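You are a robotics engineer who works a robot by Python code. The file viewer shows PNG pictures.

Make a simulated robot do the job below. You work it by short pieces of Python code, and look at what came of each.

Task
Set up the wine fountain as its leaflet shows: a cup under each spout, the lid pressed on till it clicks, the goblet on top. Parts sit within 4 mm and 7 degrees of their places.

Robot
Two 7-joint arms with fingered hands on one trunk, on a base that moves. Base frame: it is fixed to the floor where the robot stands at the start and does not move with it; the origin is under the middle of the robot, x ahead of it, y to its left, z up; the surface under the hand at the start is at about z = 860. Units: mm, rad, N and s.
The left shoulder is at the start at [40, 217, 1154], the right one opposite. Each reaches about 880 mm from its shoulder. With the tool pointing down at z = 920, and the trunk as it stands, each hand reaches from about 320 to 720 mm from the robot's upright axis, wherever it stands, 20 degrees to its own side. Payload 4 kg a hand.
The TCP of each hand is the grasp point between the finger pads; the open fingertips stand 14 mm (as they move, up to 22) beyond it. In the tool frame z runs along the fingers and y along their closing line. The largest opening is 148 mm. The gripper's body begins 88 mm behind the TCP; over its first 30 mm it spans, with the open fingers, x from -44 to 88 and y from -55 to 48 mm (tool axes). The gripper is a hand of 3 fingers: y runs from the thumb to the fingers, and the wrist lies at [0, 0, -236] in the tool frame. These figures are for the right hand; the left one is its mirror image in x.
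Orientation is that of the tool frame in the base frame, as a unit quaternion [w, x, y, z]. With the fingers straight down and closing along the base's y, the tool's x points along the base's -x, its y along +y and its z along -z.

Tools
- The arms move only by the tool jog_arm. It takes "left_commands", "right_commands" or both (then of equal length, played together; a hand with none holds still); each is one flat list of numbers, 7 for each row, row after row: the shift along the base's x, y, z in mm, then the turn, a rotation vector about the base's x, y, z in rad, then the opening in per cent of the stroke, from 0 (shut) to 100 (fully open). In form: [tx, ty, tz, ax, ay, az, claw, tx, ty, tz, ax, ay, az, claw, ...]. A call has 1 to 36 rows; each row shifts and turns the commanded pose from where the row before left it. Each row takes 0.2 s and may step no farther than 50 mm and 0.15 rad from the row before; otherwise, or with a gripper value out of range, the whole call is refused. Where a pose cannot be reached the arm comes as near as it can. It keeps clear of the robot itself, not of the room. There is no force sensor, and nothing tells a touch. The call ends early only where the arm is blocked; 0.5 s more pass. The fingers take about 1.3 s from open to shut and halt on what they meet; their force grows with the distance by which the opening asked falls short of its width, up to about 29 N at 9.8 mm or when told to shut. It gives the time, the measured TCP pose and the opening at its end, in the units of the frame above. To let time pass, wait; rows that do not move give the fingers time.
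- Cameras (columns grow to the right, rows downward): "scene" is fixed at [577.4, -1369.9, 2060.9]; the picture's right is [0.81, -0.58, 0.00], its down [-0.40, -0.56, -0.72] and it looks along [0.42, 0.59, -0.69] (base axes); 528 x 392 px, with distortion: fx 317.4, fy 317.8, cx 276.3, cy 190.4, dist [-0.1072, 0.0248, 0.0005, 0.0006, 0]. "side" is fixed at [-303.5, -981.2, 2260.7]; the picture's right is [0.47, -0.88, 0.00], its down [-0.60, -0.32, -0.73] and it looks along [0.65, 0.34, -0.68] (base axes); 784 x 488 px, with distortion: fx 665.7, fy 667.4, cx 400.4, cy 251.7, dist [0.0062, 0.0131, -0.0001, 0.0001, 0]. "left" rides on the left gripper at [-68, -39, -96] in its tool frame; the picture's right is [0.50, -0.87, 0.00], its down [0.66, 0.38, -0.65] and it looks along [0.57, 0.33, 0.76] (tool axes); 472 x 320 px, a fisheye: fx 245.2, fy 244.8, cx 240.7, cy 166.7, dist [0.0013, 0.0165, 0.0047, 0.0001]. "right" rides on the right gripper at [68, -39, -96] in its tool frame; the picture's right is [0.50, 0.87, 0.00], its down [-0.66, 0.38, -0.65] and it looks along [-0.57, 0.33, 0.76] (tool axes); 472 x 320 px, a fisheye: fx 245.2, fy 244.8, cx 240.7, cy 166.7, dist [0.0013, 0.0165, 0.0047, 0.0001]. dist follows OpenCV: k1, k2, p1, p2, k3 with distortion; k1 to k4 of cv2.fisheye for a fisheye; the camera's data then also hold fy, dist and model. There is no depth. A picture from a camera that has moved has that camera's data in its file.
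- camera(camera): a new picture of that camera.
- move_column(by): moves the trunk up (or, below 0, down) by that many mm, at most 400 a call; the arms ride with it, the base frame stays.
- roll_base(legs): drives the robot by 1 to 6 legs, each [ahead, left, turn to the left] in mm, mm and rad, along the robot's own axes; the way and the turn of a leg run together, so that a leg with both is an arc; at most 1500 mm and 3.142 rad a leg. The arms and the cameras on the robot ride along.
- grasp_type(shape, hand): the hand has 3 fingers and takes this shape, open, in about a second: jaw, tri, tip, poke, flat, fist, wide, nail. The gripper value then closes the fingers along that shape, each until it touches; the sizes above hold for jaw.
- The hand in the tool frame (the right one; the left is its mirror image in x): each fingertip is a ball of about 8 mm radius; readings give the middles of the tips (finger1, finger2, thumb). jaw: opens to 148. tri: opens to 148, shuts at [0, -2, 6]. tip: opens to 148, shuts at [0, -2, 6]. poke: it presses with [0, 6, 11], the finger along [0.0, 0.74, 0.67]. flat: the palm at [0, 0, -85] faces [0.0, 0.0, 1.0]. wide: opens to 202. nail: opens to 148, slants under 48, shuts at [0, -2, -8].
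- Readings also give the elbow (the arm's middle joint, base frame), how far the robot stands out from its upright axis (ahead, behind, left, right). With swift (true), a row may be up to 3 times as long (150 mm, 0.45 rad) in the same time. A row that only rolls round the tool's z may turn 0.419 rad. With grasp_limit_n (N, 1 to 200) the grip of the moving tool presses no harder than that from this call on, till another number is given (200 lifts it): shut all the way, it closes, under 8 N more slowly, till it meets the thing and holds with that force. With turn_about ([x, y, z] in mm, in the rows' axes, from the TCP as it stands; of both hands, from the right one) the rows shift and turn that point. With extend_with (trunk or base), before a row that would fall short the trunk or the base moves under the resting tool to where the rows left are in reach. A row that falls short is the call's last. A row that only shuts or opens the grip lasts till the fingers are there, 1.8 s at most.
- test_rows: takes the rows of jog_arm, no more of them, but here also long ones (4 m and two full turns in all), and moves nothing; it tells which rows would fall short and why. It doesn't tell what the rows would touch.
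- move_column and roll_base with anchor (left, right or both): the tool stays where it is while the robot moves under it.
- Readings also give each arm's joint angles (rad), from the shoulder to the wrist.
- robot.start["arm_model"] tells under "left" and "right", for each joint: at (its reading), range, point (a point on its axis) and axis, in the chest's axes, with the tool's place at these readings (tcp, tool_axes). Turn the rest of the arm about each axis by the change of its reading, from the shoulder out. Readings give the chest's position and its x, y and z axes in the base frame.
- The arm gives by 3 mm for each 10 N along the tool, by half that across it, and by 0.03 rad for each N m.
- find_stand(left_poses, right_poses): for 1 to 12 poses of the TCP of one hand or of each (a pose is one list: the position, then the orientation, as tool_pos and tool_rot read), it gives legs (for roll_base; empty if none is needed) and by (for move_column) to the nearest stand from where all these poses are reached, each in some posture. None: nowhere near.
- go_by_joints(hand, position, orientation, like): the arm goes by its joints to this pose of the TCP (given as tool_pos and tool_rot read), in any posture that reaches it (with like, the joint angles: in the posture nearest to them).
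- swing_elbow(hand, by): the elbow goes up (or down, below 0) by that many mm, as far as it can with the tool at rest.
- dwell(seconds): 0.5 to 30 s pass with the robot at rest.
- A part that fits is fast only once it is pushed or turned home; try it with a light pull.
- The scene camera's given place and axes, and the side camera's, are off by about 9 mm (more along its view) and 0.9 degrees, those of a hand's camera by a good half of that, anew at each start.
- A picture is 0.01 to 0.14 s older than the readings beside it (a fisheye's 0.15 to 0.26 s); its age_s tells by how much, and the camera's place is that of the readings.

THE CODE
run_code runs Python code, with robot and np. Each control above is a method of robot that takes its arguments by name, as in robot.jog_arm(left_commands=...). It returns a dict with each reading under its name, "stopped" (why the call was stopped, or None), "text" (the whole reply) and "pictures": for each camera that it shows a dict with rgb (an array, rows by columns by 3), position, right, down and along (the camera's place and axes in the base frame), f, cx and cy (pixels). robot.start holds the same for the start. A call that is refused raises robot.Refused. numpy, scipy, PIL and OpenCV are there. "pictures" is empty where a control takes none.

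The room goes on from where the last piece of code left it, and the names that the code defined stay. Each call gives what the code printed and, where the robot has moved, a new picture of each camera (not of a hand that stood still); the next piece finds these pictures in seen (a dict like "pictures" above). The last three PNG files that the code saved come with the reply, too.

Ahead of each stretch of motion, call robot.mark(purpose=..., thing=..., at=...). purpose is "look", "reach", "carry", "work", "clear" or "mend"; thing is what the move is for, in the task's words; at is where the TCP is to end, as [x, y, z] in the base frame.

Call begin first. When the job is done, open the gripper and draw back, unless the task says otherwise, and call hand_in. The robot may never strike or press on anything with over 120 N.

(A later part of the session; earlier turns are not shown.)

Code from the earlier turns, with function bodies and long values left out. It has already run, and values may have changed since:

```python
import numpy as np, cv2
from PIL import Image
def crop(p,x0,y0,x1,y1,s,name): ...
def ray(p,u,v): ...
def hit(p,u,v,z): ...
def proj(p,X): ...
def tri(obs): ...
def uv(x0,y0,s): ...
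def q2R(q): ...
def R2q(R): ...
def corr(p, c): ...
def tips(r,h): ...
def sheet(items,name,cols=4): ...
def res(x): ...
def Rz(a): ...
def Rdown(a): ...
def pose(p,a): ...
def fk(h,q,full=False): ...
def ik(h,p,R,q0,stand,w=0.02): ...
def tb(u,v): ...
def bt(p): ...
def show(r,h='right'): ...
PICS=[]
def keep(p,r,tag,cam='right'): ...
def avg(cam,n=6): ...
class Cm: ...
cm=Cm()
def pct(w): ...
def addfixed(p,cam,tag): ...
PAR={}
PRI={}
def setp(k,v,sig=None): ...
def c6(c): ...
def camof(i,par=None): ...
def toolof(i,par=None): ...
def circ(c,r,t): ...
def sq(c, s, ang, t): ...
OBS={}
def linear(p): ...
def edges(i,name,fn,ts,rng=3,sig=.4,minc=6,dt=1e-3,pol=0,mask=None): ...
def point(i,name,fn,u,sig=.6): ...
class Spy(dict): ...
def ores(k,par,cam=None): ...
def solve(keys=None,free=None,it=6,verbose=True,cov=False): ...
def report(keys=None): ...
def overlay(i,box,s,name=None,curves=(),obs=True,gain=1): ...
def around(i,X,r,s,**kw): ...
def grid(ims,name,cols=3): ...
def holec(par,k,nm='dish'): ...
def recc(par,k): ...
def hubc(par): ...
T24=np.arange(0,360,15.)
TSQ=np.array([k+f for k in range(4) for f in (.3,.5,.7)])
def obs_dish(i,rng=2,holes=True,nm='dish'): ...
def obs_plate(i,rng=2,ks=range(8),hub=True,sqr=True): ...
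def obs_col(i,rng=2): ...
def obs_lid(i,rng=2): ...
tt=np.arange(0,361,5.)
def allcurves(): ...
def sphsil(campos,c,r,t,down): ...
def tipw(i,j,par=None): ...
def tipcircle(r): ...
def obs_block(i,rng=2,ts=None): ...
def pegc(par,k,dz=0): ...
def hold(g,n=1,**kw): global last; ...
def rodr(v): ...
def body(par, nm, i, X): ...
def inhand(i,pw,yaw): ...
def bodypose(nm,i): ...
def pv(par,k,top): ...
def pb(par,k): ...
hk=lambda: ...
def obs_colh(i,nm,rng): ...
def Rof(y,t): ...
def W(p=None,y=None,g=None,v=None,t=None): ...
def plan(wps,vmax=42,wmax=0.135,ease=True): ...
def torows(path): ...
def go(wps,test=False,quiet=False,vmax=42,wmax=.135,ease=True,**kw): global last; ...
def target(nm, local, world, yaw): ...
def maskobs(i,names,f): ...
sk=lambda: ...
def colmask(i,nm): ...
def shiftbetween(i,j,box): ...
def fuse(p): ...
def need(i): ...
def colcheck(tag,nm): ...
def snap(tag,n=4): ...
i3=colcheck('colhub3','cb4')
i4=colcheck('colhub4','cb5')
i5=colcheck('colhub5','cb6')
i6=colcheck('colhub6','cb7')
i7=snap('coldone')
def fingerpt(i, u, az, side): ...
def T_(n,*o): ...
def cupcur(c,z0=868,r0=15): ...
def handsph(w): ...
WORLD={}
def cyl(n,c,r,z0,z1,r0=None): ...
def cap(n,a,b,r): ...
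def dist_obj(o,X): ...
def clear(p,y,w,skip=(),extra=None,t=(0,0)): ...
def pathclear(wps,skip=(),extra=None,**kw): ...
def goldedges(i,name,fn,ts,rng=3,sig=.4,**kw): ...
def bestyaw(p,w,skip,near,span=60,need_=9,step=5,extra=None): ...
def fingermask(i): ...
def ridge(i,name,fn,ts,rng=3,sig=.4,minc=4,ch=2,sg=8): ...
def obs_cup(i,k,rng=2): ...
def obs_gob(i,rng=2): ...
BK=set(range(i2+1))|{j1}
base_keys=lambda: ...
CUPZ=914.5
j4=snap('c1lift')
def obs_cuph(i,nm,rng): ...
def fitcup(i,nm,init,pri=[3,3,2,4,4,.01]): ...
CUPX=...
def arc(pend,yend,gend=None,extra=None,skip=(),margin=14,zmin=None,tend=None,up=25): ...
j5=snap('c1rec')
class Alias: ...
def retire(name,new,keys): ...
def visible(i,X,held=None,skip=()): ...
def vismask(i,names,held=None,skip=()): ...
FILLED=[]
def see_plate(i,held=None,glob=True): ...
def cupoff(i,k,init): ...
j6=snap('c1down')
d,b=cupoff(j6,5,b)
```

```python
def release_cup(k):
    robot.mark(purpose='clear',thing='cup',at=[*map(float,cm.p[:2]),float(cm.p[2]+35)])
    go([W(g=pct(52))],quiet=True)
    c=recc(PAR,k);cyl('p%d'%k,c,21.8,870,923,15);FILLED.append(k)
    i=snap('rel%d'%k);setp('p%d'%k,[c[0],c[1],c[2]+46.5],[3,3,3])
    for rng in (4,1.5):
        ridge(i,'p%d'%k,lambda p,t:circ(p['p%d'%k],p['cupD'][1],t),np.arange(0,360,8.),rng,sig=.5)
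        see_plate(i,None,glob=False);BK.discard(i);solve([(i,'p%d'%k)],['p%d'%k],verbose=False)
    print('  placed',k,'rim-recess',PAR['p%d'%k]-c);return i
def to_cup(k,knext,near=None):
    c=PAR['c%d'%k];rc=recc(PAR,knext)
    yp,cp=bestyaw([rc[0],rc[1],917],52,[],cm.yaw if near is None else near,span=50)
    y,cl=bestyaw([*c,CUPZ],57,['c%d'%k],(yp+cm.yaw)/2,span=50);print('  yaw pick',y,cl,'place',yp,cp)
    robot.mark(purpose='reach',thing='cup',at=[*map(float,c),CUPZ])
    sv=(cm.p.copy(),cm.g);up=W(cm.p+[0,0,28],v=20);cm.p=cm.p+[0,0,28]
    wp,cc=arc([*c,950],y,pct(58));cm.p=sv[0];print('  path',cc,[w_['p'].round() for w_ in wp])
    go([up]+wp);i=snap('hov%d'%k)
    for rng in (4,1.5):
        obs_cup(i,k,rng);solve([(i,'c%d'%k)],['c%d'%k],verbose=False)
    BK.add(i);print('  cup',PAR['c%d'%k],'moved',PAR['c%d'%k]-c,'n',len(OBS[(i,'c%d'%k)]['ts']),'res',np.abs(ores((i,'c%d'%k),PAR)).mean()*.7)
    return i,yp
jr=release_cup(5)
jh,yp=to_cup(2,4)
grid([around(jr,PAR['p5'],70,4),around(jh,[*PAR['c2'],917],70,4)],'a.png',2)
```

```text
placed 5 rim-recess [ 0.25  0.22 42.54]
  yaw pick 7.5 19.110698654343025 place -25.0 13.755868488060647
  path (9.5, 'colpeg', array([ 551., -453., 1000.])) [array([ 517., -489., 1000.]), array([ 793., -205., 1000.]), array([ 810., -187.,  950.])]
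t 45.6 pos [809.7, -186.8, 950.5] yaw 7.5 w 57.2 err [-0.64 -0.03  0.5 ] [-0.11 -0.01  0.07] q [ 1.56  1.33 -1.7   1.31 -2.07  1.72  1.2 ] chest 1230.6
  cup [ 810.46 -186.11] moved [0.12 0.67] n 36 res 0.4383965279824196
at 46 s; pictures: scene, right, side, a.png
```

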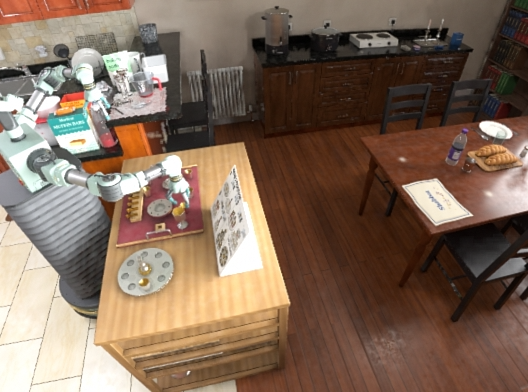

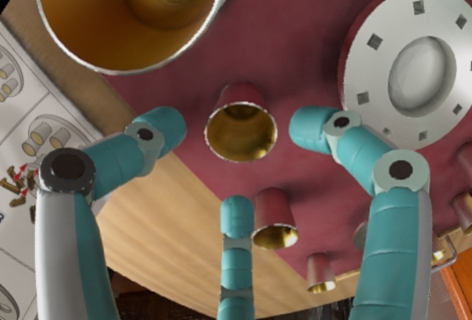

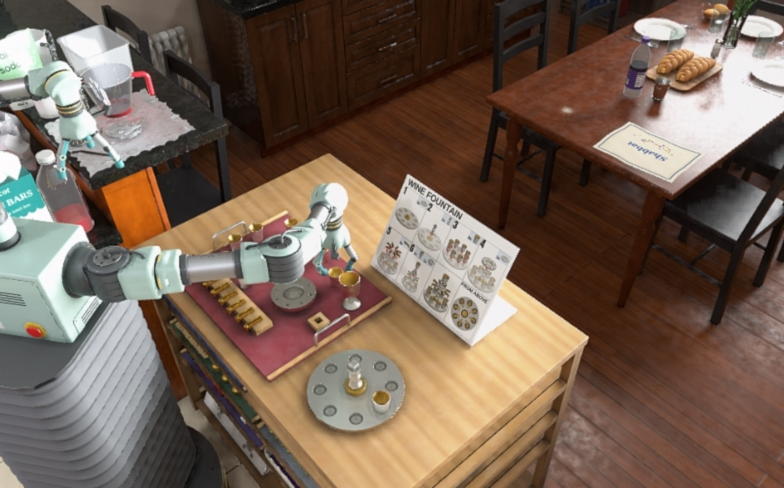

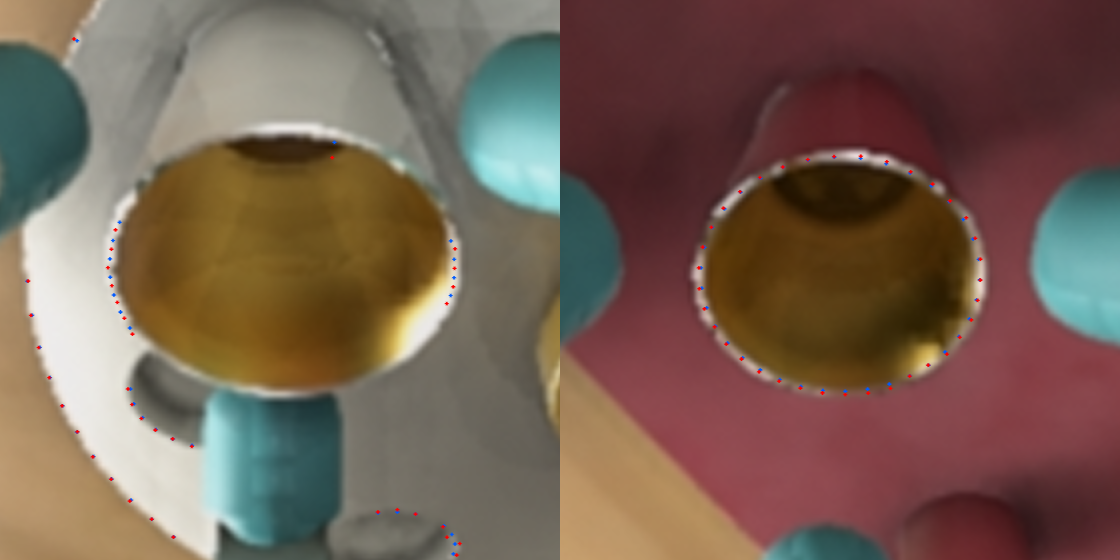

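```python
def fitplaced(i,k,z=46.):
    c=recc(PAR,k);best=None
    for z0 in (z,z-2,z-4,z+2):
        setp('p%d'%k,[c[0],c[1],c[2]+z0],[3,3,3])
        for rng in (4,2,1.5):
            ridge(i,'p%d'%k,lambda p,t:circ(p['p%d'%k],p['cupD'][1],t),np.arange(0,360,8.),rng,sig=.5)
            if (i,'p%d'%k) in OBS: solve([(i,'p%d'%k)],['p%d'%k],verbose=False)
        n=(np.abs(ores((i,'p%d'%k),PAR))<1.5).sum() if (i,'p%d'%k) in OBS else 0
        if best is None or n>best[0]: best=(n,PAR['p%d'%k].copy(),OBS.get((i,'p%d'%k)))
    PAR['p%d'%k]=best[1];OBS[(i,'p%d'%k)]=best[2];print('  placed',k,'rim-recess',best[1]-c,'n',best[0])
fitplaced(jr,5)
O,R_=bodypose('u%d'%j6,j6);print(O-recc(PAR,5))
grid([overlay(j6,(180,90,300,220),5),overlay(jr,(180,90,300,220),5)],'a.png',2)
def clears(p,y,w,skip=(),extra=None,t=(0,0)):
    S_=handsph(w)
    if extra is not None: S_=np.vstack([S_,extra])
    X=np.array(p)+S_[:,:3]@Rof(y,t).T
    return np.array([float((dist_obj(o,X)-S_[:,3]).min()) if n not in skip else 999 for n,o in WORLD.items()])
def pathmin(wps,skip=(),extra=None,wfix=None):
    pa=[np.r_[cm.p,cm.yaw,cm.t,cm.g]]+plan(wps);m=1e9
    for a,b in zip(pa,pa[1:]):
        for f in (.33,.66,1):
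            s_=a+(b-a)*f;m=np.minimum(m,clears(s_[:3],s_[3],wfix or s_[6]*1.48,skip,extra,s_[4:6]))
    return m
def arc(pend,yend,gend=None,extra=None,skip=(),margin=18,zmin=None,tend=None,wfix=None,start=None):
    sv=cm.p.copy()
    if start is not None: cm.p=np.array(start,float)
    try:
        p0=cm.p.copy();pend=np.array(pend,float);D=pend-p0;L=np.linalg.norm(D[:2]);g0=cm.g;gend=g0 if gend is None else gend
        t0=cm.t.copy();tend=t0 if tend is None else np.array(tend,float)
        zb=max(p0[2],pend[2]) if zmin is None else zmin
        lim=np.minimum(margin,np.minimum(clears(pend,yend,wfix or gend*1.48,skip,extra,tend),clears(p0,cm.yaw,wfix or g0*1.48,skip,extra,t0))-2)
        for zt in np.arange(zb,1230,10):
            for ka,kb in ((1.5,1.5),(.7,1.5),(1.5,.7),(.7,.7),(.2,.7),(.7,.2),(.2,.2),(0.01,0.01)):
                if ka<.1 and zt<zb+40: continue
                fa=min(.4,ka*max(zt-p0[2],0)/L);fb=min(.4,kb*max(zt-pend[2],0)/L);wp=[]
                for j,f in enumerate((fa,1-fb)):
                    q=p0+D*f;q[2]=zt
                    if 1e-5<f<1-1e-5: wp.append(W(q,cm.yaw+(yend-cm.yaw)*(f if abs(yend-cm.yaw)<20 else np.clip((f-.03)/.94,0,1)),g0+(gend-g0)*f,t=t0+(tend-t0)*f))
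                wp.append(W(pend,yend,gend,t=tend))
                m=pathmin(wp,skip,extra,wfix)
                if (m>=lim).all(): j=m.argmin();return wp,(round(m[j],1),list(WORLD)[j])
        raise RuntimeError('no path')
    finally: cm.p=sv
```

```text
placed 5 rim-recess [-0.81 -0.19 42.74] n 36
[-0.33 -0.35 46.85]
at 46 s; pictures: a.png
```

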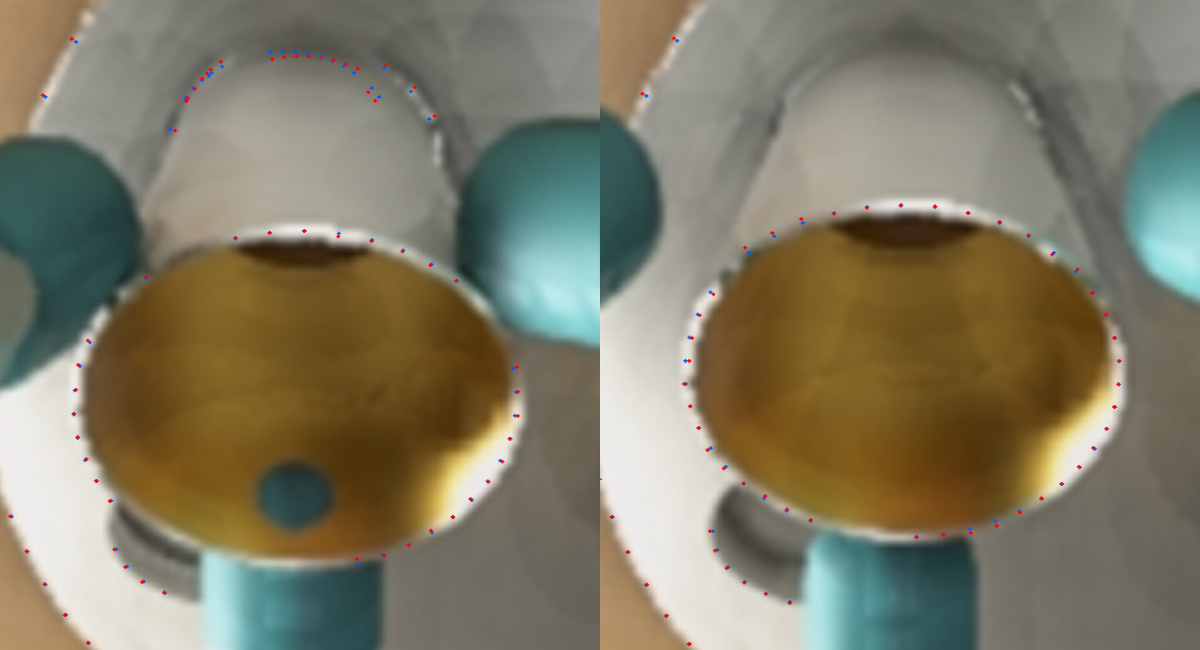

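```python
UH=np.array([-1.1,-1.15,4.8,0,0,0])
def pick_cup(k,kr,yp):
    c=PAR['c%d'%k];e=toolof(len(PICS)-1)[0]-cm.p
    tgt=np.r_[c-(Rz(cm.yaw)@[UH[0],UH[1],0])[:2]-.7*e[:2],CUPZ]
    go([W(tgt,g=pct(56),v=20)],quiet=True)
    r=robot.jog_arm(right_commands=[0,0,0,0,0,0,0.],grasp_limit_n=8);cm.g=0;print('  grip',r['right_gripper_width'])
    assert 33<r['right_gripper_width']<43
    del WORLD['c%d'%k];rc=recc(PAR,kr)
    pe=np.r_[rc[:2]-(Rz(yp)@[UH[0],UH[1],0])[:2],rc[2]+43-UH[2]+24]
    robot.mark(purpose='carry',thing='cup',at=[*map(float,pe[:2]),float(pe[2]-24)])
    s0=cm.p+[0,0,25];wp,cc=arc(pe,yp,0,extra=CUPX,wfix=38,start=s0);print('  path',cc,[w_['p'].round() for w_ in wp])
    go([W(s0,v=18)]+wp);i=snap('over%d'%kr)
    see_plate(i,CUPX);d,b=cupoff(i,kr,UH);O,R_=bodypose('u%d'%i,i);print('  plate',PAR['plate'],'n',PAR['n%d'%i][:3])
    return i,d,O[2]-rc[2]-43.
def set_cup(kr,d,dz):
    go([W(cm.p+[-d[0],-d[1],-dz+12],v=12),W(cm.p+[-d[0],-d[1],-dz],v=6)])
    robot.mark(purpose='clear',thing='cup',at=[*map(float,cm.p[:2]),float(cm.p[2]+30)])
    go([W(g=pct(52))],quiet=True)
    c=recc(PAR,kr);cyl('p%d'%kr,c,21.8,870,919.5,15);FILLED.append(kr)
    i=snap('rel%d'%kr);see_plate(i,None,glob=False);BK.discard(i);fitplaced(i,kr,43);return i
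def to_cup(k,knext,near=None,span=50):
    c=PAR['c%d'%k].copy();rc=recc(PAR,knext)
    yp,cp=bestyaw([rc[0],rc[1],913.5],52,[],cm.yaw if near is None else near,span=span)
    y,cl=bestyaw([*c,CUPZ],57,['c%d'%k],(yp+cm.yaw)/2,span=50);print('  yaw pick',y,cl,'place',yp,cp)
    robot.mark(purpose='reach',thing='cup',at=[*map(float,c),CUPZ])
    s0=cm.p+[0,0,30];wp,cc=arc([*c,950],y,pct(57),start=s0);print('  path',cc,[w_['p'].round() for w_ in wp])
    go([W(s0,v=20)]+wp);i=snap('hov%d'%k)
    for rng in (4,1.5):
        obs_cup(i,k,rng);solve([(i,'c%d'%k)],['c%d'%k],verbose=False)
    BK.add(i);print('  cup',PAR['c%d'%k],'moved',PAR['c%d'%k]-c,'n',len(OBS[(i,'c%d'%k)]['ts']),'res',np.abs(ores((i,'c%d'%k),PAR)).mean()*.7)
    return i,yp
cyl('p5',recc(PAR,5),21.8,870,919.5,15)
jo,d,dz=pick_cup(2,4,yp);print(dz)
overlay(jo,(60,0,420,240),3,'a.png');
```

```text
grip 36.2
  path (np.float64(10.3), 'plate') [array([ 795., -198., 1050.]), array([ 460., -455., 1050.]), array([ 442., -468.,  937.])]
t 52.5 pos [441.1, -468.8, 936.8] yaw -25.0 w 36.3 err [-1.04 -0.65 -0.52] [-0.04  0.36 -0.07] q [ 1.85  2.23 -1.7   1.34 -2.42  1.99  0.76] chest 1226.0
  in hand [-2.14 -1.72  5.1   1.08  0.11  0.  ] base-recess [-0.85  0.19 17.77] lean [ 0.07 -1.09]
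  plate [ 516.59 -421.73  874.01   31.07] n [0.31 0.14 1.86]
25.74986767451594
at 52 s; pictures: scene, right, side, a.png
```

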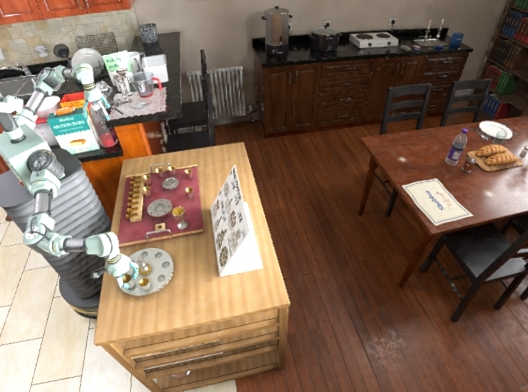

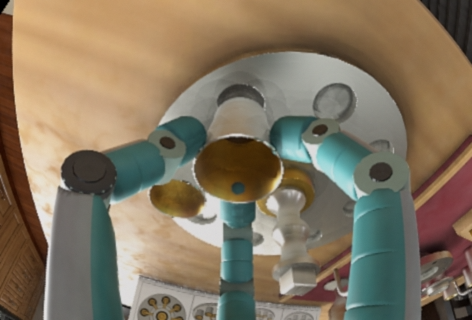

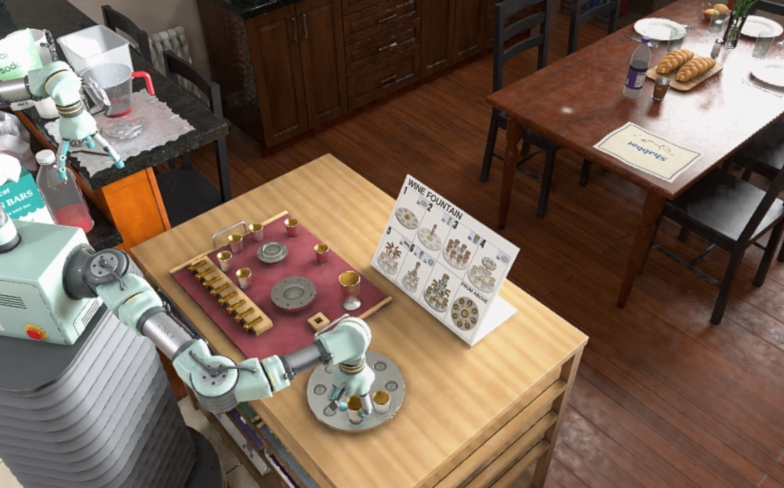

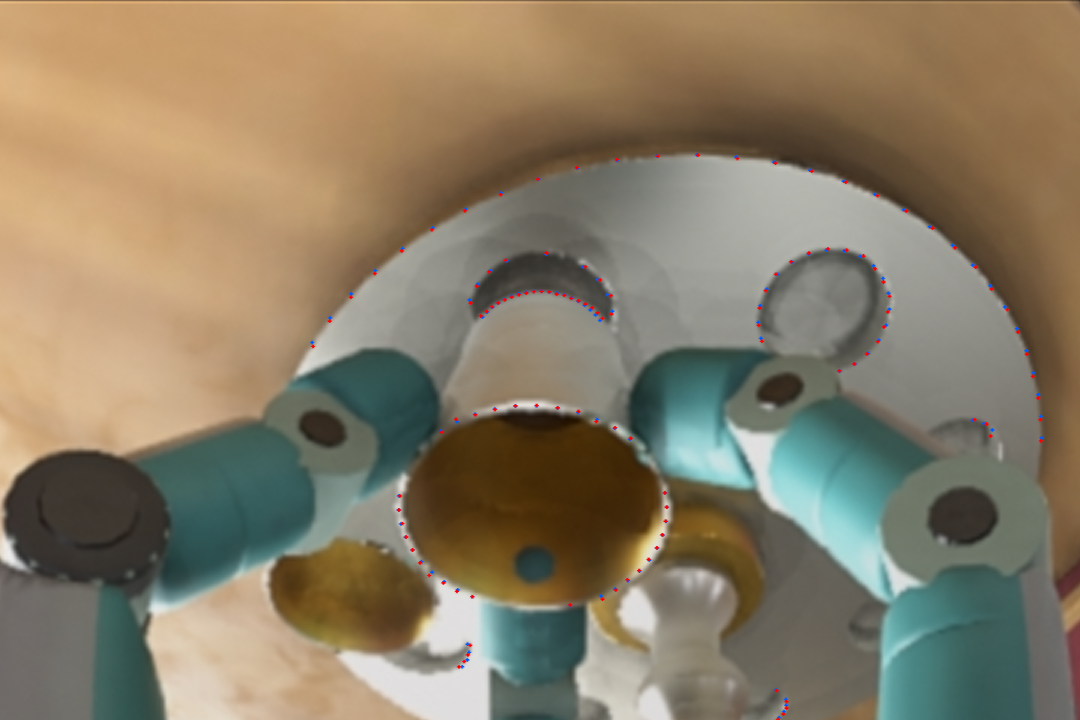

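```python
jo2=snap('over4b');print(np.abs(PICS[jo2]['rgb'].astype(int)-PICS[jo]['rgb']).mean(),PICS[jo]['raw'][0],PICS[jo2]['raw'][0],PICS[jo]['raw'][2],PICS[jo]['age_s'])
df=np.clip(128+4*(PICS[jo2]['rgb'].astype(int)-PICS[jo]['rgb']),0,255).astype(np.uint8);Image.fromarray(cv2.resize(df,None,fx=2,fy=2)).save('a.png')
report([k for k in OBS if k[0]==jo]);print(PAR['cam_right'],PAR['n%d'%jo],PAR['plateD'])
for i in sorted(BK):
    if 'n%d'%i in PAR: print(i,PICS[i]['tag'],PAR['n%d'%i])
```

```text
7.043293167372881 [ 364.9 -474.9 1033.1] [ 364.9 -474.9 1033.1] [ 441.1 -468.8  936.8] 0.233
(26, 'plO') 30 med|r| 0.25 mean -0.21 | (26, 'rec0') 5 med|r| 0.16 mean 0.11 | (26, 'rec3') 19 med|r| 0.27 mean 0.01 | (26, 'rec4') 9 med|r| 0.44 mean 0.16 | (26, 'rec6') 4 med|r| 0.70 mean -0.28 | (26, 'rec2') 3 med|r| 0.26 mean -0.46 | (26, 'h_rim') 32 med|r| 0.25 mean 0.08 | (26, 'h_base') 19 med|r| 0.25 mean 0.17 | 
[ 1.71 -4.97  4.05  0.27 -0.   -0.28] [ 0.31  0.14  1.86  0.08 -0.   -0.03] [121.8   89.87  17.02  25.68  18.05  13.95]
0 start [ 0.3   0.24  0.58 -0.01  0.02 -0.01]
1 up [-0.46  0.11  0.46 -0.02  0.08  0.01]
2 stand [-0.62 -0.13  0.48 -0.05  0.05 -0.02]
3 way1 [ 0.44 -0.5   0.3  -0.08 -0.06 -0.05]
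4 way2 [ 0.13  0.17 -0.09  0.08  0.09  0.06]
5 colhover [-0.54 -0.11  0.16  0.01 -0.02  0.04]
8 colpre [ 0.9  -0.5   0.07 -0.04 -0.08 -0.  ]
10 collift [0. 0. 0. 0. 0. 0.]
11 colhub1 [ 0.31  0.14 -0.53  0.03 -0.03 -0.06]
12 colhub2 [ 0.14  0.82 -0.61  0.08 -0.02 -0.03]
17 coldone [ 0.11  0.18 -0.48  0.   -0.06  0.02]
18 c1hover [-0.63 -0.19 -0.27 -0.04  0.01  0.06]
22 c1rec [-0.42 -0.32 -1.38 -0.07 -0.02  0.02]
25 hov2 [ 0.07 -0.07 -0.57 -0.01  0.01 -0.  ]
26 over4 [ 0.31  0.14  1.86  0.08 -0.   -0.03]
at 52 s; pictures: a.png
```

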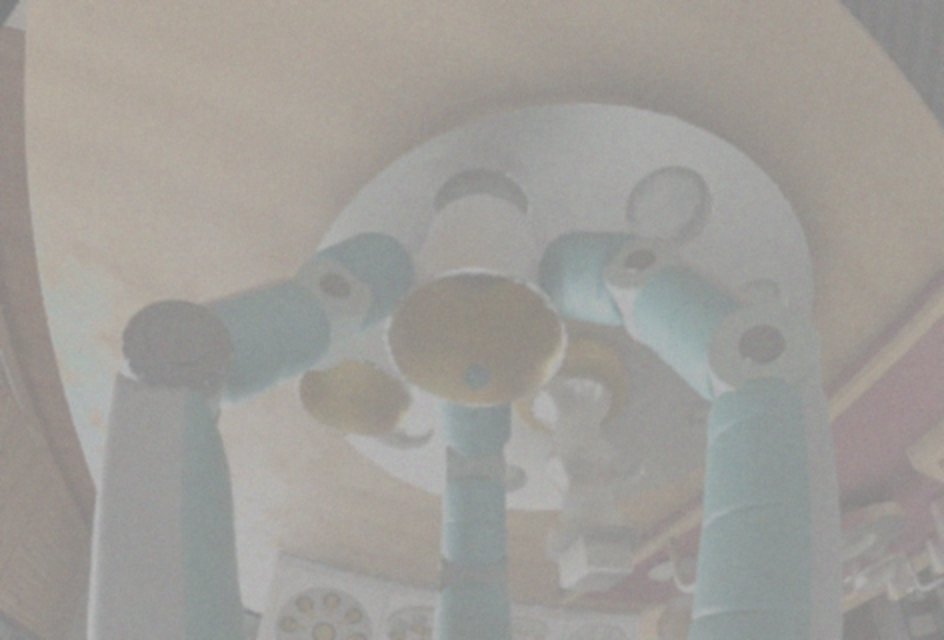

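```python
def obs_plate(i,rng=2,ks=range(8),hub=True,sqr=True):
    edges(i,'plO',lambda p,t:circ(p['plate'],p['plateD'][0],t),np.arange(0,360,4.),rng,sig=2.)
    for k in ks: edges(i,'rec%d'%k,lambda p,t,k=k:circ(recc(p,k),p['plateD'][2],t),T24,rng,sig=.8)
    if hub: edges(i,'hub',lambda p,t:circ(hubc(p),p['plateD'][3],t),np.arange(0,360,10.),rng,sig=.8)
    if sqr: edges(i,'hubsq',lambda p,t:sq(hubc(p),p['plateD'][4],p['plate'][3]+45,t),TSQ,min(rng,1.5))
for k,o in OBS.items():
    if k[1]=='plO': o['sig']=2.
    elif k[1].startswith(('rec','hub')): o['sig']=.8
solve(base_keys(),verbose=False,it=4);print(PAR['cam_right'],PAR['plate'],PAR['n%d'%jo],PAR['n22'])
d,b=cupoff(jo,4,UH);O,R_=bodypose('u%d'%jo,jo);dz=O[2]-PAR['plate'][2]-43;print(dz)
jr=set_cup(4,d,dz)
jh,yp=to_cup(3,6,near=0)
grid([around(jr,PAR['p4'],70,4),around(jh,[*PAR['c3'],917],70,4)],'a.png',2)
```

```text
[ 2.02 -4.85  3.6   0.28  0.02 -0.27] [ 516.14 -421.48  874.56   31.06] [ 0.4   0.28  1.28  0.06 -0.02 -0.02] [-0.51 -0.44 -1.04 -0.07  0.01  0.02]
  in hand [-2.48 -1.51  5.46  1.09  0.12  0.  ] base-recess [-0.5   0.42 17.  ] lean [ 0.05 -1.08]
26.095303130126354
t 53.8 pos [442.0, -466.8, 913.2] yaw -25.0 w 37.4 err [-0.64  1.77  1.97] [ 0.09 -0.14 -0.18] q [ 1.91  2.24 -1.77  1.31 -2.42  1.93  0.78] chest 1225.7
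  placed 4 rim-recess [-0.43  0.13 45.62] n 35
  yaw pick -15.0 59.931699262680624 place -5.0 12.340076475090854
  path (np.float64(13.1), 'p4') [array([ 453., -460., 1010.]), array([ 845., -123., 1010.]), array([877., -95., 950.])]
t 59.5 pos [877.4, -94.9, 951.2] yaw -15.0 w 57.2 err [0.3  0.31 1.2 ] [ 0.1  -0.13 -0.29] q [ 1.63  1.05 -1.8   1.13 -1.99  1.7   1.69] chest 1222.1
  cup [875.85 -94.11] moved [-1.25  1.11] n 36 res 0.5515517759052768
at 60 s; pictures: scene, right, side, a.png
```

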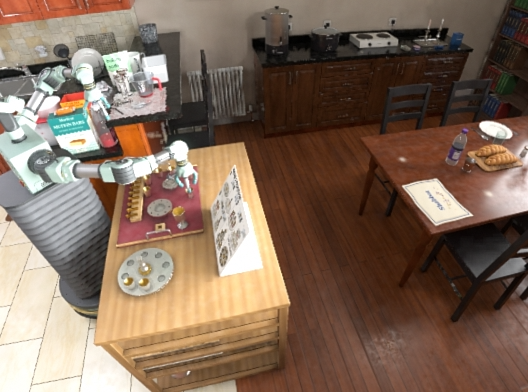

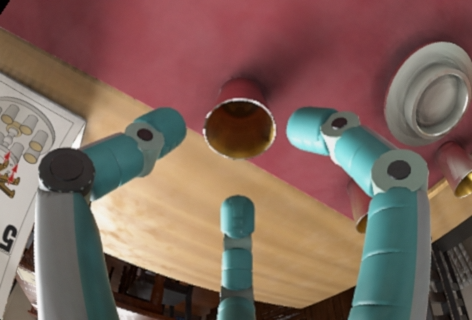

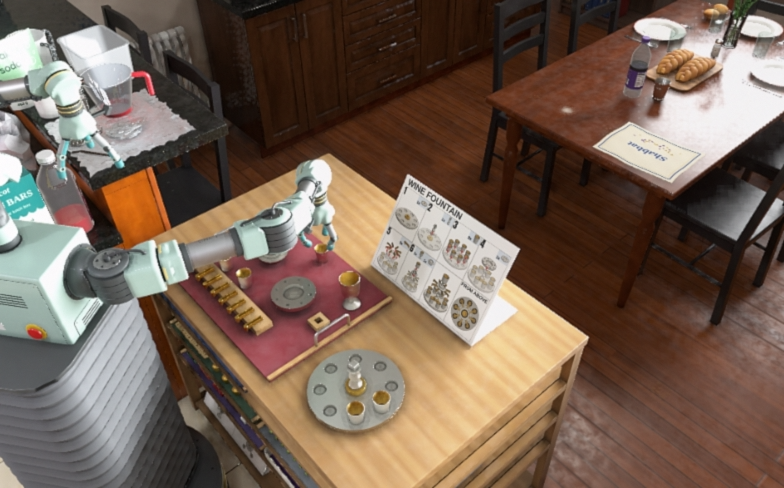

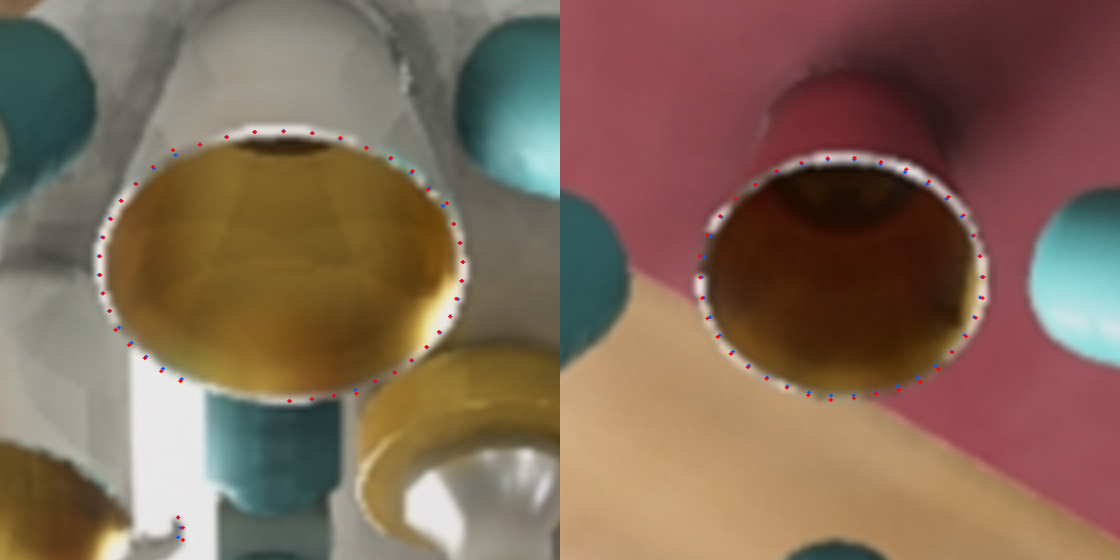

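```python
UH=np.array([-1.8,-1.3,5.2,0,0,0])
jo,d,dz=pick_cup(3,6,yp);print(dz)
overlay(jo,(60,0,420,240),3,'a.png');
```

```text
grip 37.4
  path (np.float64(9.4), 'plate') [array([ 777., -224., 1050.]), array([ 613., -435., 1050.]), array([ 564., -497.,  936.])]
t 66.4 pos [565.3, -498.1, 936.2] yaw -5.0 w 37.6 err [ 0.87 -0.75 -0.16] [ 0.22 -0.12 -0.04] q [ 1.79  1.83 -1.87  0.84 -2.1   1.77  0.43] chest 1224.4
  in hand [-2.88 -0.21  5.47  0.47 -0.28  0.  ] base-recess [-1.05 -1.43 13.77] lean [-0.41 -0.54]
  plate [ 516.68 -419.7   875.25   31.14] n [-0.69 -0.33 -1.31]
23.56445706363297
at 66 s; pictures: scene, right, side, a.png
```

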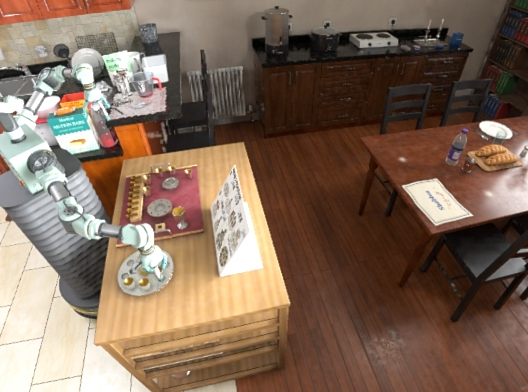

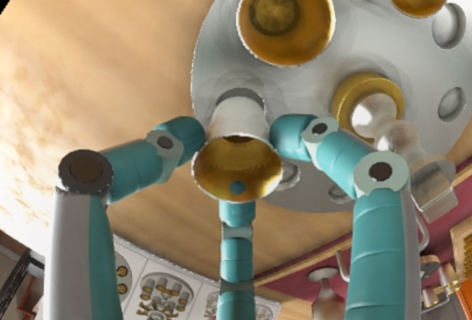

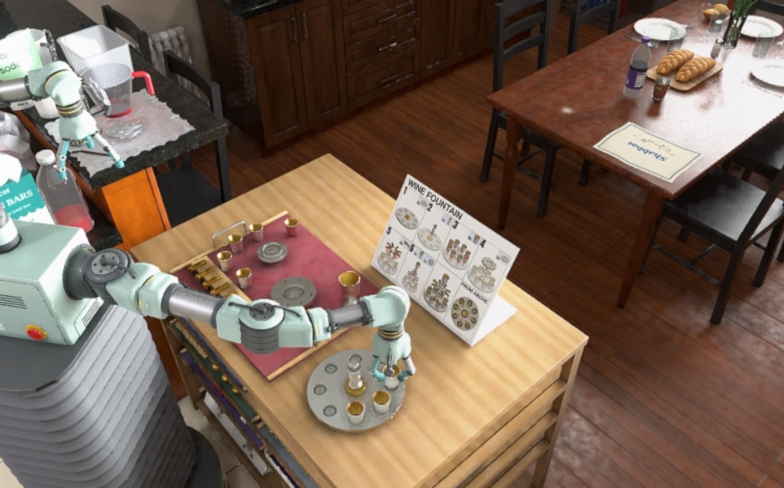

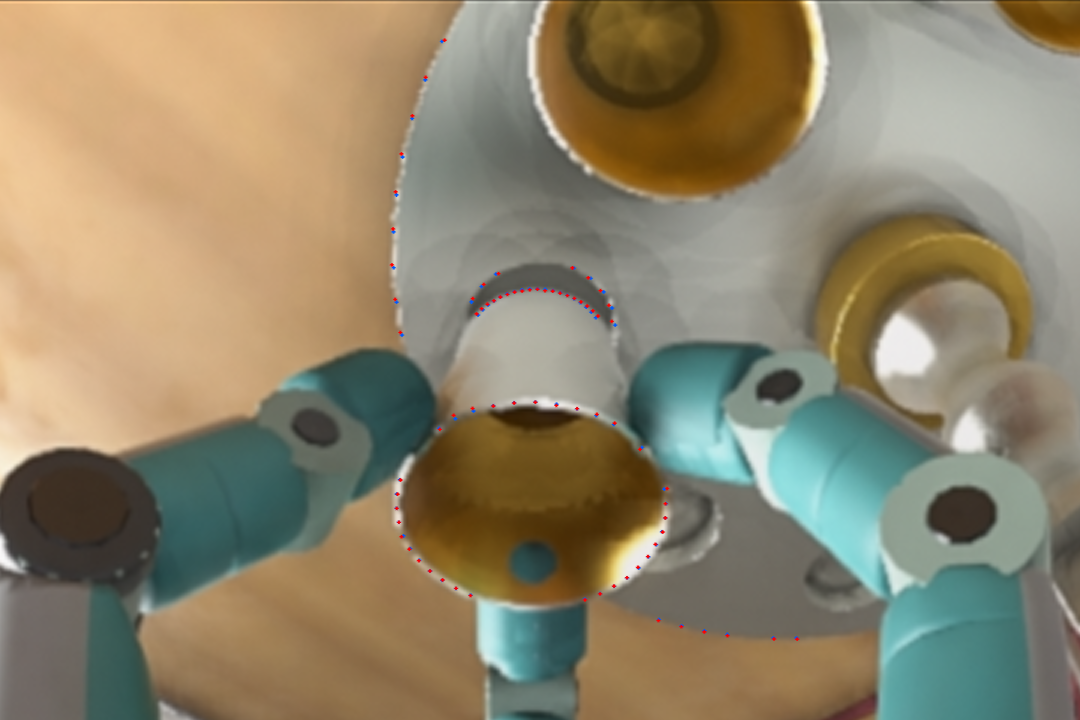

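```python
NS=np.array([.9,.9,1.1,.13,.13,.1])
def need(i):
    if PICS[i]['cam']=='right' and 'n%d'%i not in PAR: setp('n%d'%i,np.zeros(6),NS)
for k in list(PRI):
    if k[0]=='n': PRI[k]=(np.zeros(6),NS.copy())
def see_plate(i,held=None,glob=True):
    for rng in (3,2,1.5):
        obs_plate(i,rng,ks=[k for k in range(8) if k not in FILLED],hub=True,sqr=False);vismask(i,['plO','rec','hub'],held,['plate','hub'])
        solve([k for k in sk() if k[0]==i],['n%d'%i] ,verbose=False,it=3)
    BK.add(i)
    if glob: solve(base_keys(),verbose=False,it=2)
see_plate(jo,CUPX);solve(base_keys(),verbose=False,it=3);print(PAR['cam_right'],PAR['plate'],PAR['plateD'],PAR['n%d'%jo])
d,b=cupoff(jo,6,UH);O,R_=bodypose('u%d'%jo,jo);dz=O[2]-PAR['plate'][2]-44.3;print(dz)
jr=set_cup(6,d,dz)
jh,yp=to_cup(8,3,near=10,span=70)
grid([around(jr,PAR['p6'],70,4),around(jh,[*PAR['c8'],917],70,4)],'a.png',2)
```

```text
[ 2.43 -2.41  2.51  0.29  0.09 -0.25] [ 517.16 -420.4   877.83   31.06] [121.68  89.78  17.    25.63  18.02  14.06] [-0.68 -0.46 -2.34  0.04  0.07  0.03]
  in hand [-2.22 -0.95  7.94  0.49 -0.23 -0.  ] base-recess [-0.94 -1.55 12.63] lean [-0.25 -0.68]
20.43466995259503
t 67.8 pos [566.3, -497.2, 915.7] yaw -5.0 w 37.6 err [ 0.94 -1.4  -0.23] [ 0.22 -0.12 -0.04] q [ 1.86  1.83 -1.97  0.84 -2.06  1.72  0.46] chest 1221.4
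  placed 6 rim-recess [-0.9  -1.15 42.48] n 35
  yaw pick 67.5 16.596700766375562 place 50.0 14.69433191953231
  path (np.float64(16.0), 'colpeg') [array([ 568., -485., 1000.]), array([ 676.,   13., 1000.]), array([683.,  47., 950.])]
t 73.4 pos [683.2, 46.2, 951.2] yaw 67.5 w 56.1 err [-0.04 -1.09  1.2 ] [-0.    0.41  0.07] q [ 1.58  1.21 -1.71  2.16 -2.18  1.76  1.11] chest 1223.2
  cup [684.72  46.22] moved [ 1.48 -1.06] n 35 res 0.3049037137006046
at 73 s; pictures: scene, right, side, a.png
```

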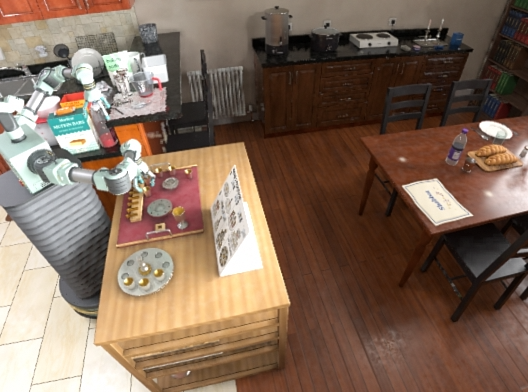

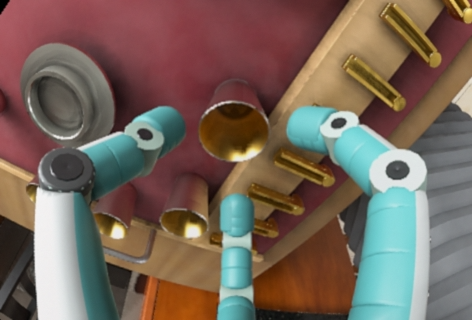

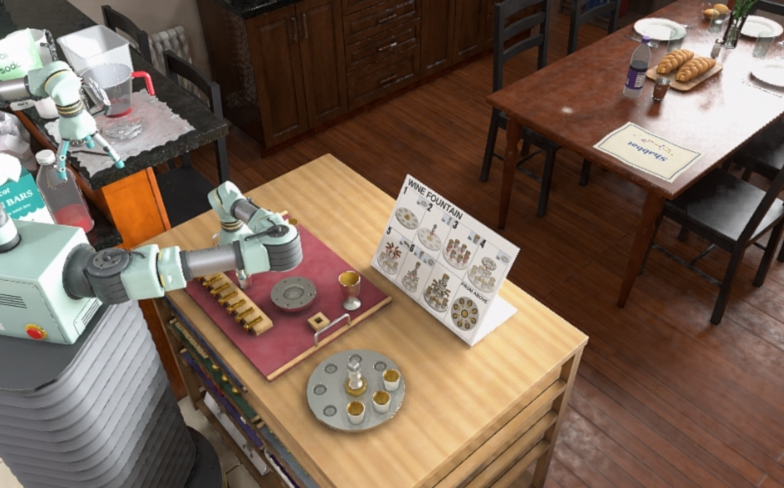

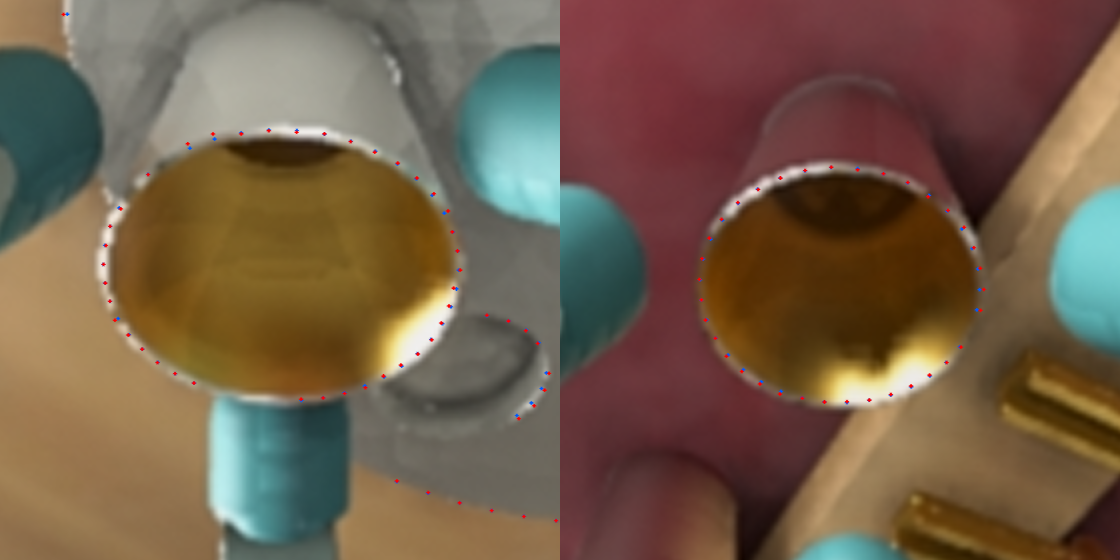

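```python
PRI['plate0']=(np.array([517.5,-421.5,875.4,31]),np.array([50,50,.2,10]))
for rng in (4,2,1.5):
    obs_lid(jh,rng);obs_cup(jh,7,rng);obs_cup(jh,8,rng);vismask(jh,['lid','c7'],None,['lid','lid2','c7'])
    solve(base_keys(),verbose=False,it=2)
SG=solve(base_keys(),verbose=False,it=3)
print(PAR['cam_right'],SG['cam_right'],PAR['plate'],PAR['cupD'],PAR['n%d'%jh],[PAR['c%d'%k] for k in range(4,9)])
UH=fitcup(jo,'u%d'%jo,UH).copy();print(UH,fitcup(j4,'u1',UH));UH[3:]=0;UH[:3]=(UH[:3]+PAR['u1'][:3])/2
for k in range(4,9): cyl('c%d'%k,PAR['c%d'%k],21.8,866,918.5,15)
RIMZ=43.5
jo,d,dz=pick_cup(8,3,yp);print(dz)
overlay(jo,(60,0,420,240),3,'a.png');
```

```text
[ 2.06 -3.08  5.08  0.29  0.07 -0.25] [0.78 0.73 0.72 0.05 0.07 0.07] [ 518.44 -420.38  875.33   31.05] [918.45  20.76] [-0.35  0.28 -0.46 -0.01 -0.01 -0.04] [array([934.66,  53.75]), array([864.83, 138.09]), array([793.76, 163.44]), array([716.75, 142.91]), array([684.61,  47.47])]
[-1.05 -0.74  5.63  0.51 -0.24  0.  ] [-0.06  0.93  4.42  0.99  0.13  0.  ]
  grip 36.9
  path (np.float64(10.3), 'plate') [array([663.,  10., 970.]), array([ 443., -379.,  970.]), array([ 432., -398.,  937.])]
t 79.5 pos [431.6, -400.5, 938.7] yaw 50.0 w 37.3 err [-0.1  -2.14  1.39] [ 0.41 -0.06 -0.2 ] q [ 1.56  2.33 -1.73  1.69 -2.09  1.69 -0.16] chest 1223.1
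  in hand [-0.05 -1.62  4.28  0.36 -0.06  0.  ] base-recess [ 1.06 -1.22 14.38] lean [ 0.21 -0.62]
  plate [ 519.   -420.85  875.45   30.97] n [-0.09  0.83 -0.41]
23.60436776839697
at 79 s; pictures: scene, right, side, a.png
```

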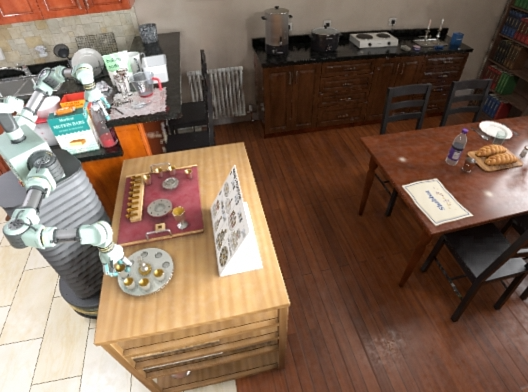

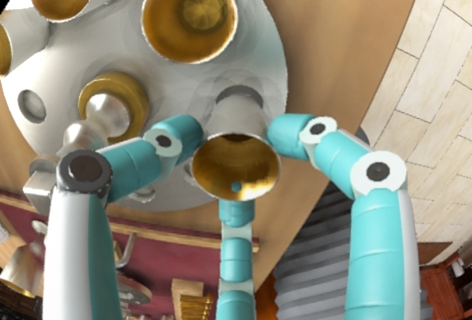

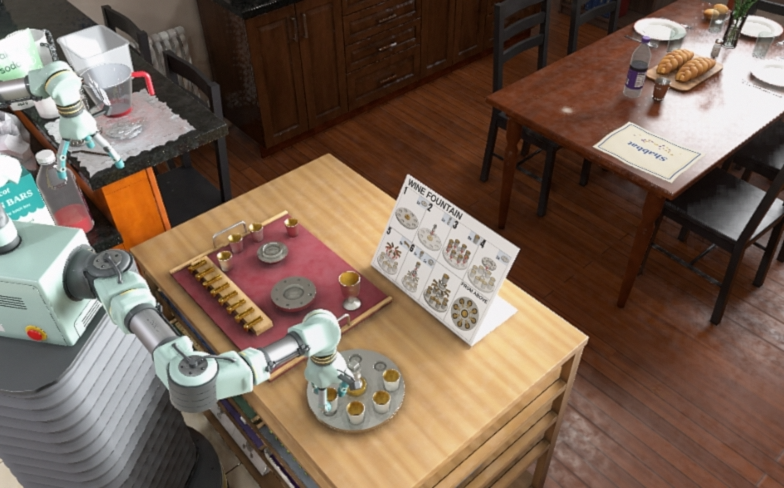

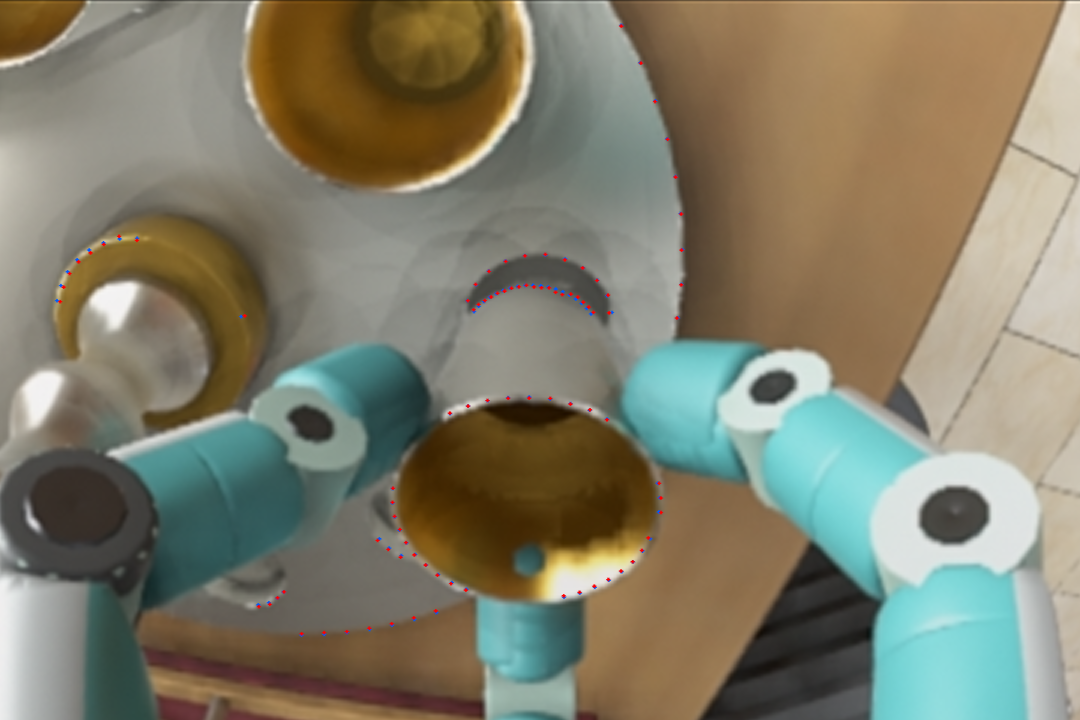

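```python
jr=set_cup(3,d,dz-.5)
jh,yp=to_cup(7,7,near=40,span=50)
grid([around(jr,PAR['p3'],70,4),around(jh,[*PAR['c7'],917],70,4)],'a.png',2)
```

```text
t 80.6 pos [431.0, -397.9, 914.3] yaw 50.0 w 37.7 err [ 0.36 -0.76  0.1 ] [ 0.2  -0.16 -0.2 ] q [ 1.62  2.33 -1.79  1.68 -2.12  1.66 -0.15] chest 1221.1
  placed 3 rim-recess [ 1.05 -1.   43.02] n 38
  yaw pick 70.0 16.066597061307434 place 40.0 12.887502689432445
  path (np.float64(19.2), 'p3') [array([ 439., -381.,  970.]), array([703., 116., 970.]), array([717., 143., 950.])]
t 86.0 pos [717.1, 141.7, 950.1] yaw 70.0 w 56.8 err [-0.14 -1.22  0.1 ] [ 0.03  0.16 -0.2 ] q [ 1.58  0.92 -1.71  2.   -2.15  1.74  1.21] chest 1225.4
  cup [717.31 144.23] moved [0.07 1.3 ] n 36 res 0.2830063564736069
at 86 s; pictures: scene, right, side, a.png
```

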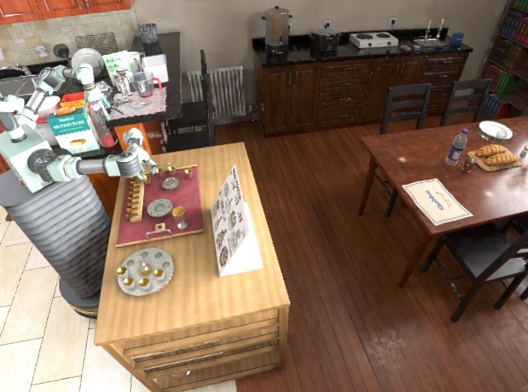

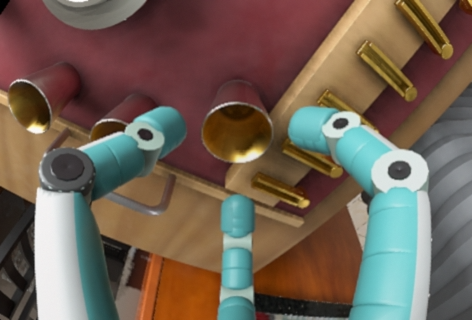

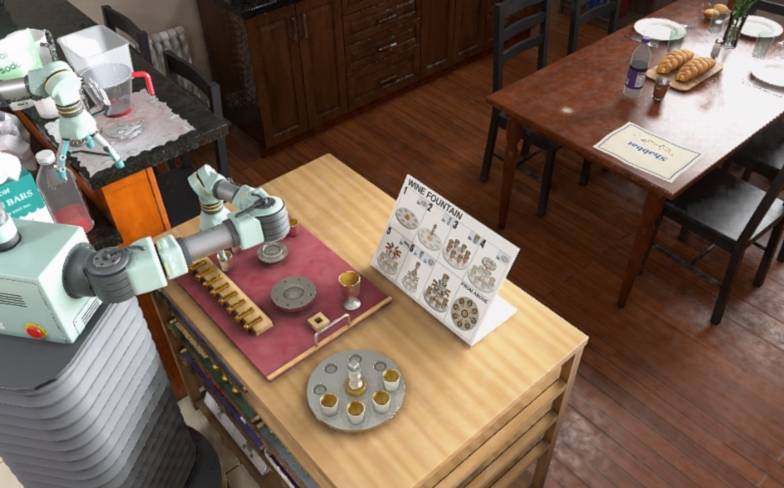

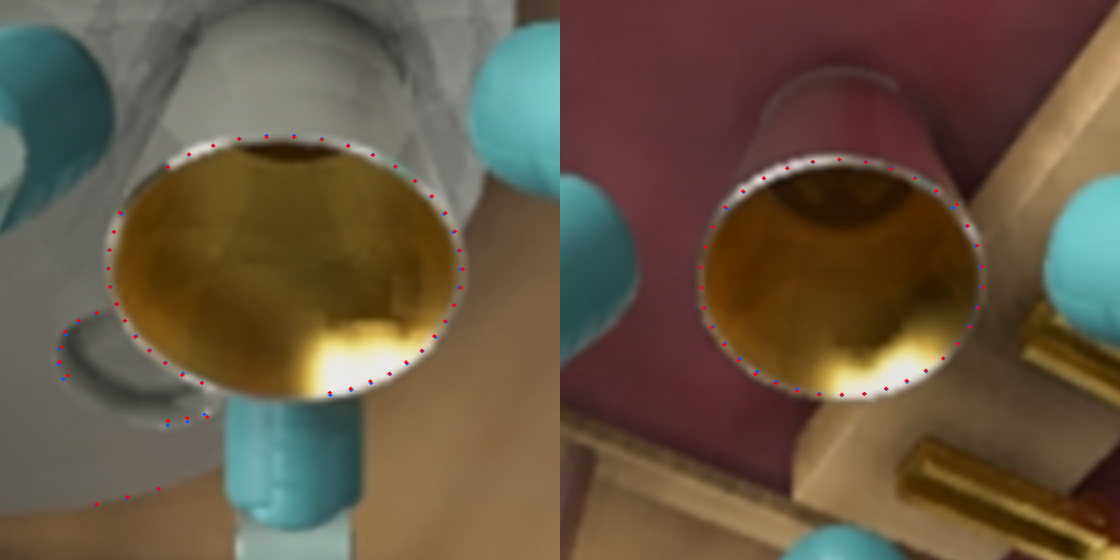

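```python
UH=np.array([-.4,-.6,4.6,0,0,0])
jo,d,dz=pick_cup(7,7,yp);print(dz)
overlay(jo,(60,0,420,240),3,'a.png');
```

```text
grip 36.8
  path (np.float64(10.9), 'plate') [array([ 700.,   58., 1000.]), array([ 623., -351., 1000.]), array([ 606., -442.,  938.])]
t 93.1 pos [605.9, -443.2, 938.4] yaw 40.0 w 36.7 err [-0.17 -1.29  0.55] [-0.04  0.11 -0.01] q [ 1.79  1.83 -1.84  1.09 -2.16  1.8  -0.12] chest 1220.8
  in hand [-0.49 -1.01  4.97  0.07  0.25 -0.  ] base-recess [-0.01 -4.53 15.12] lean [0.36 0.13]
  plate [ 518.62 -420.5   875.7    30.99] n [ 0.14 -0.8  -1.21]
24.476156040894352
at 93 s; pictures: scene, right, side, a.png
```

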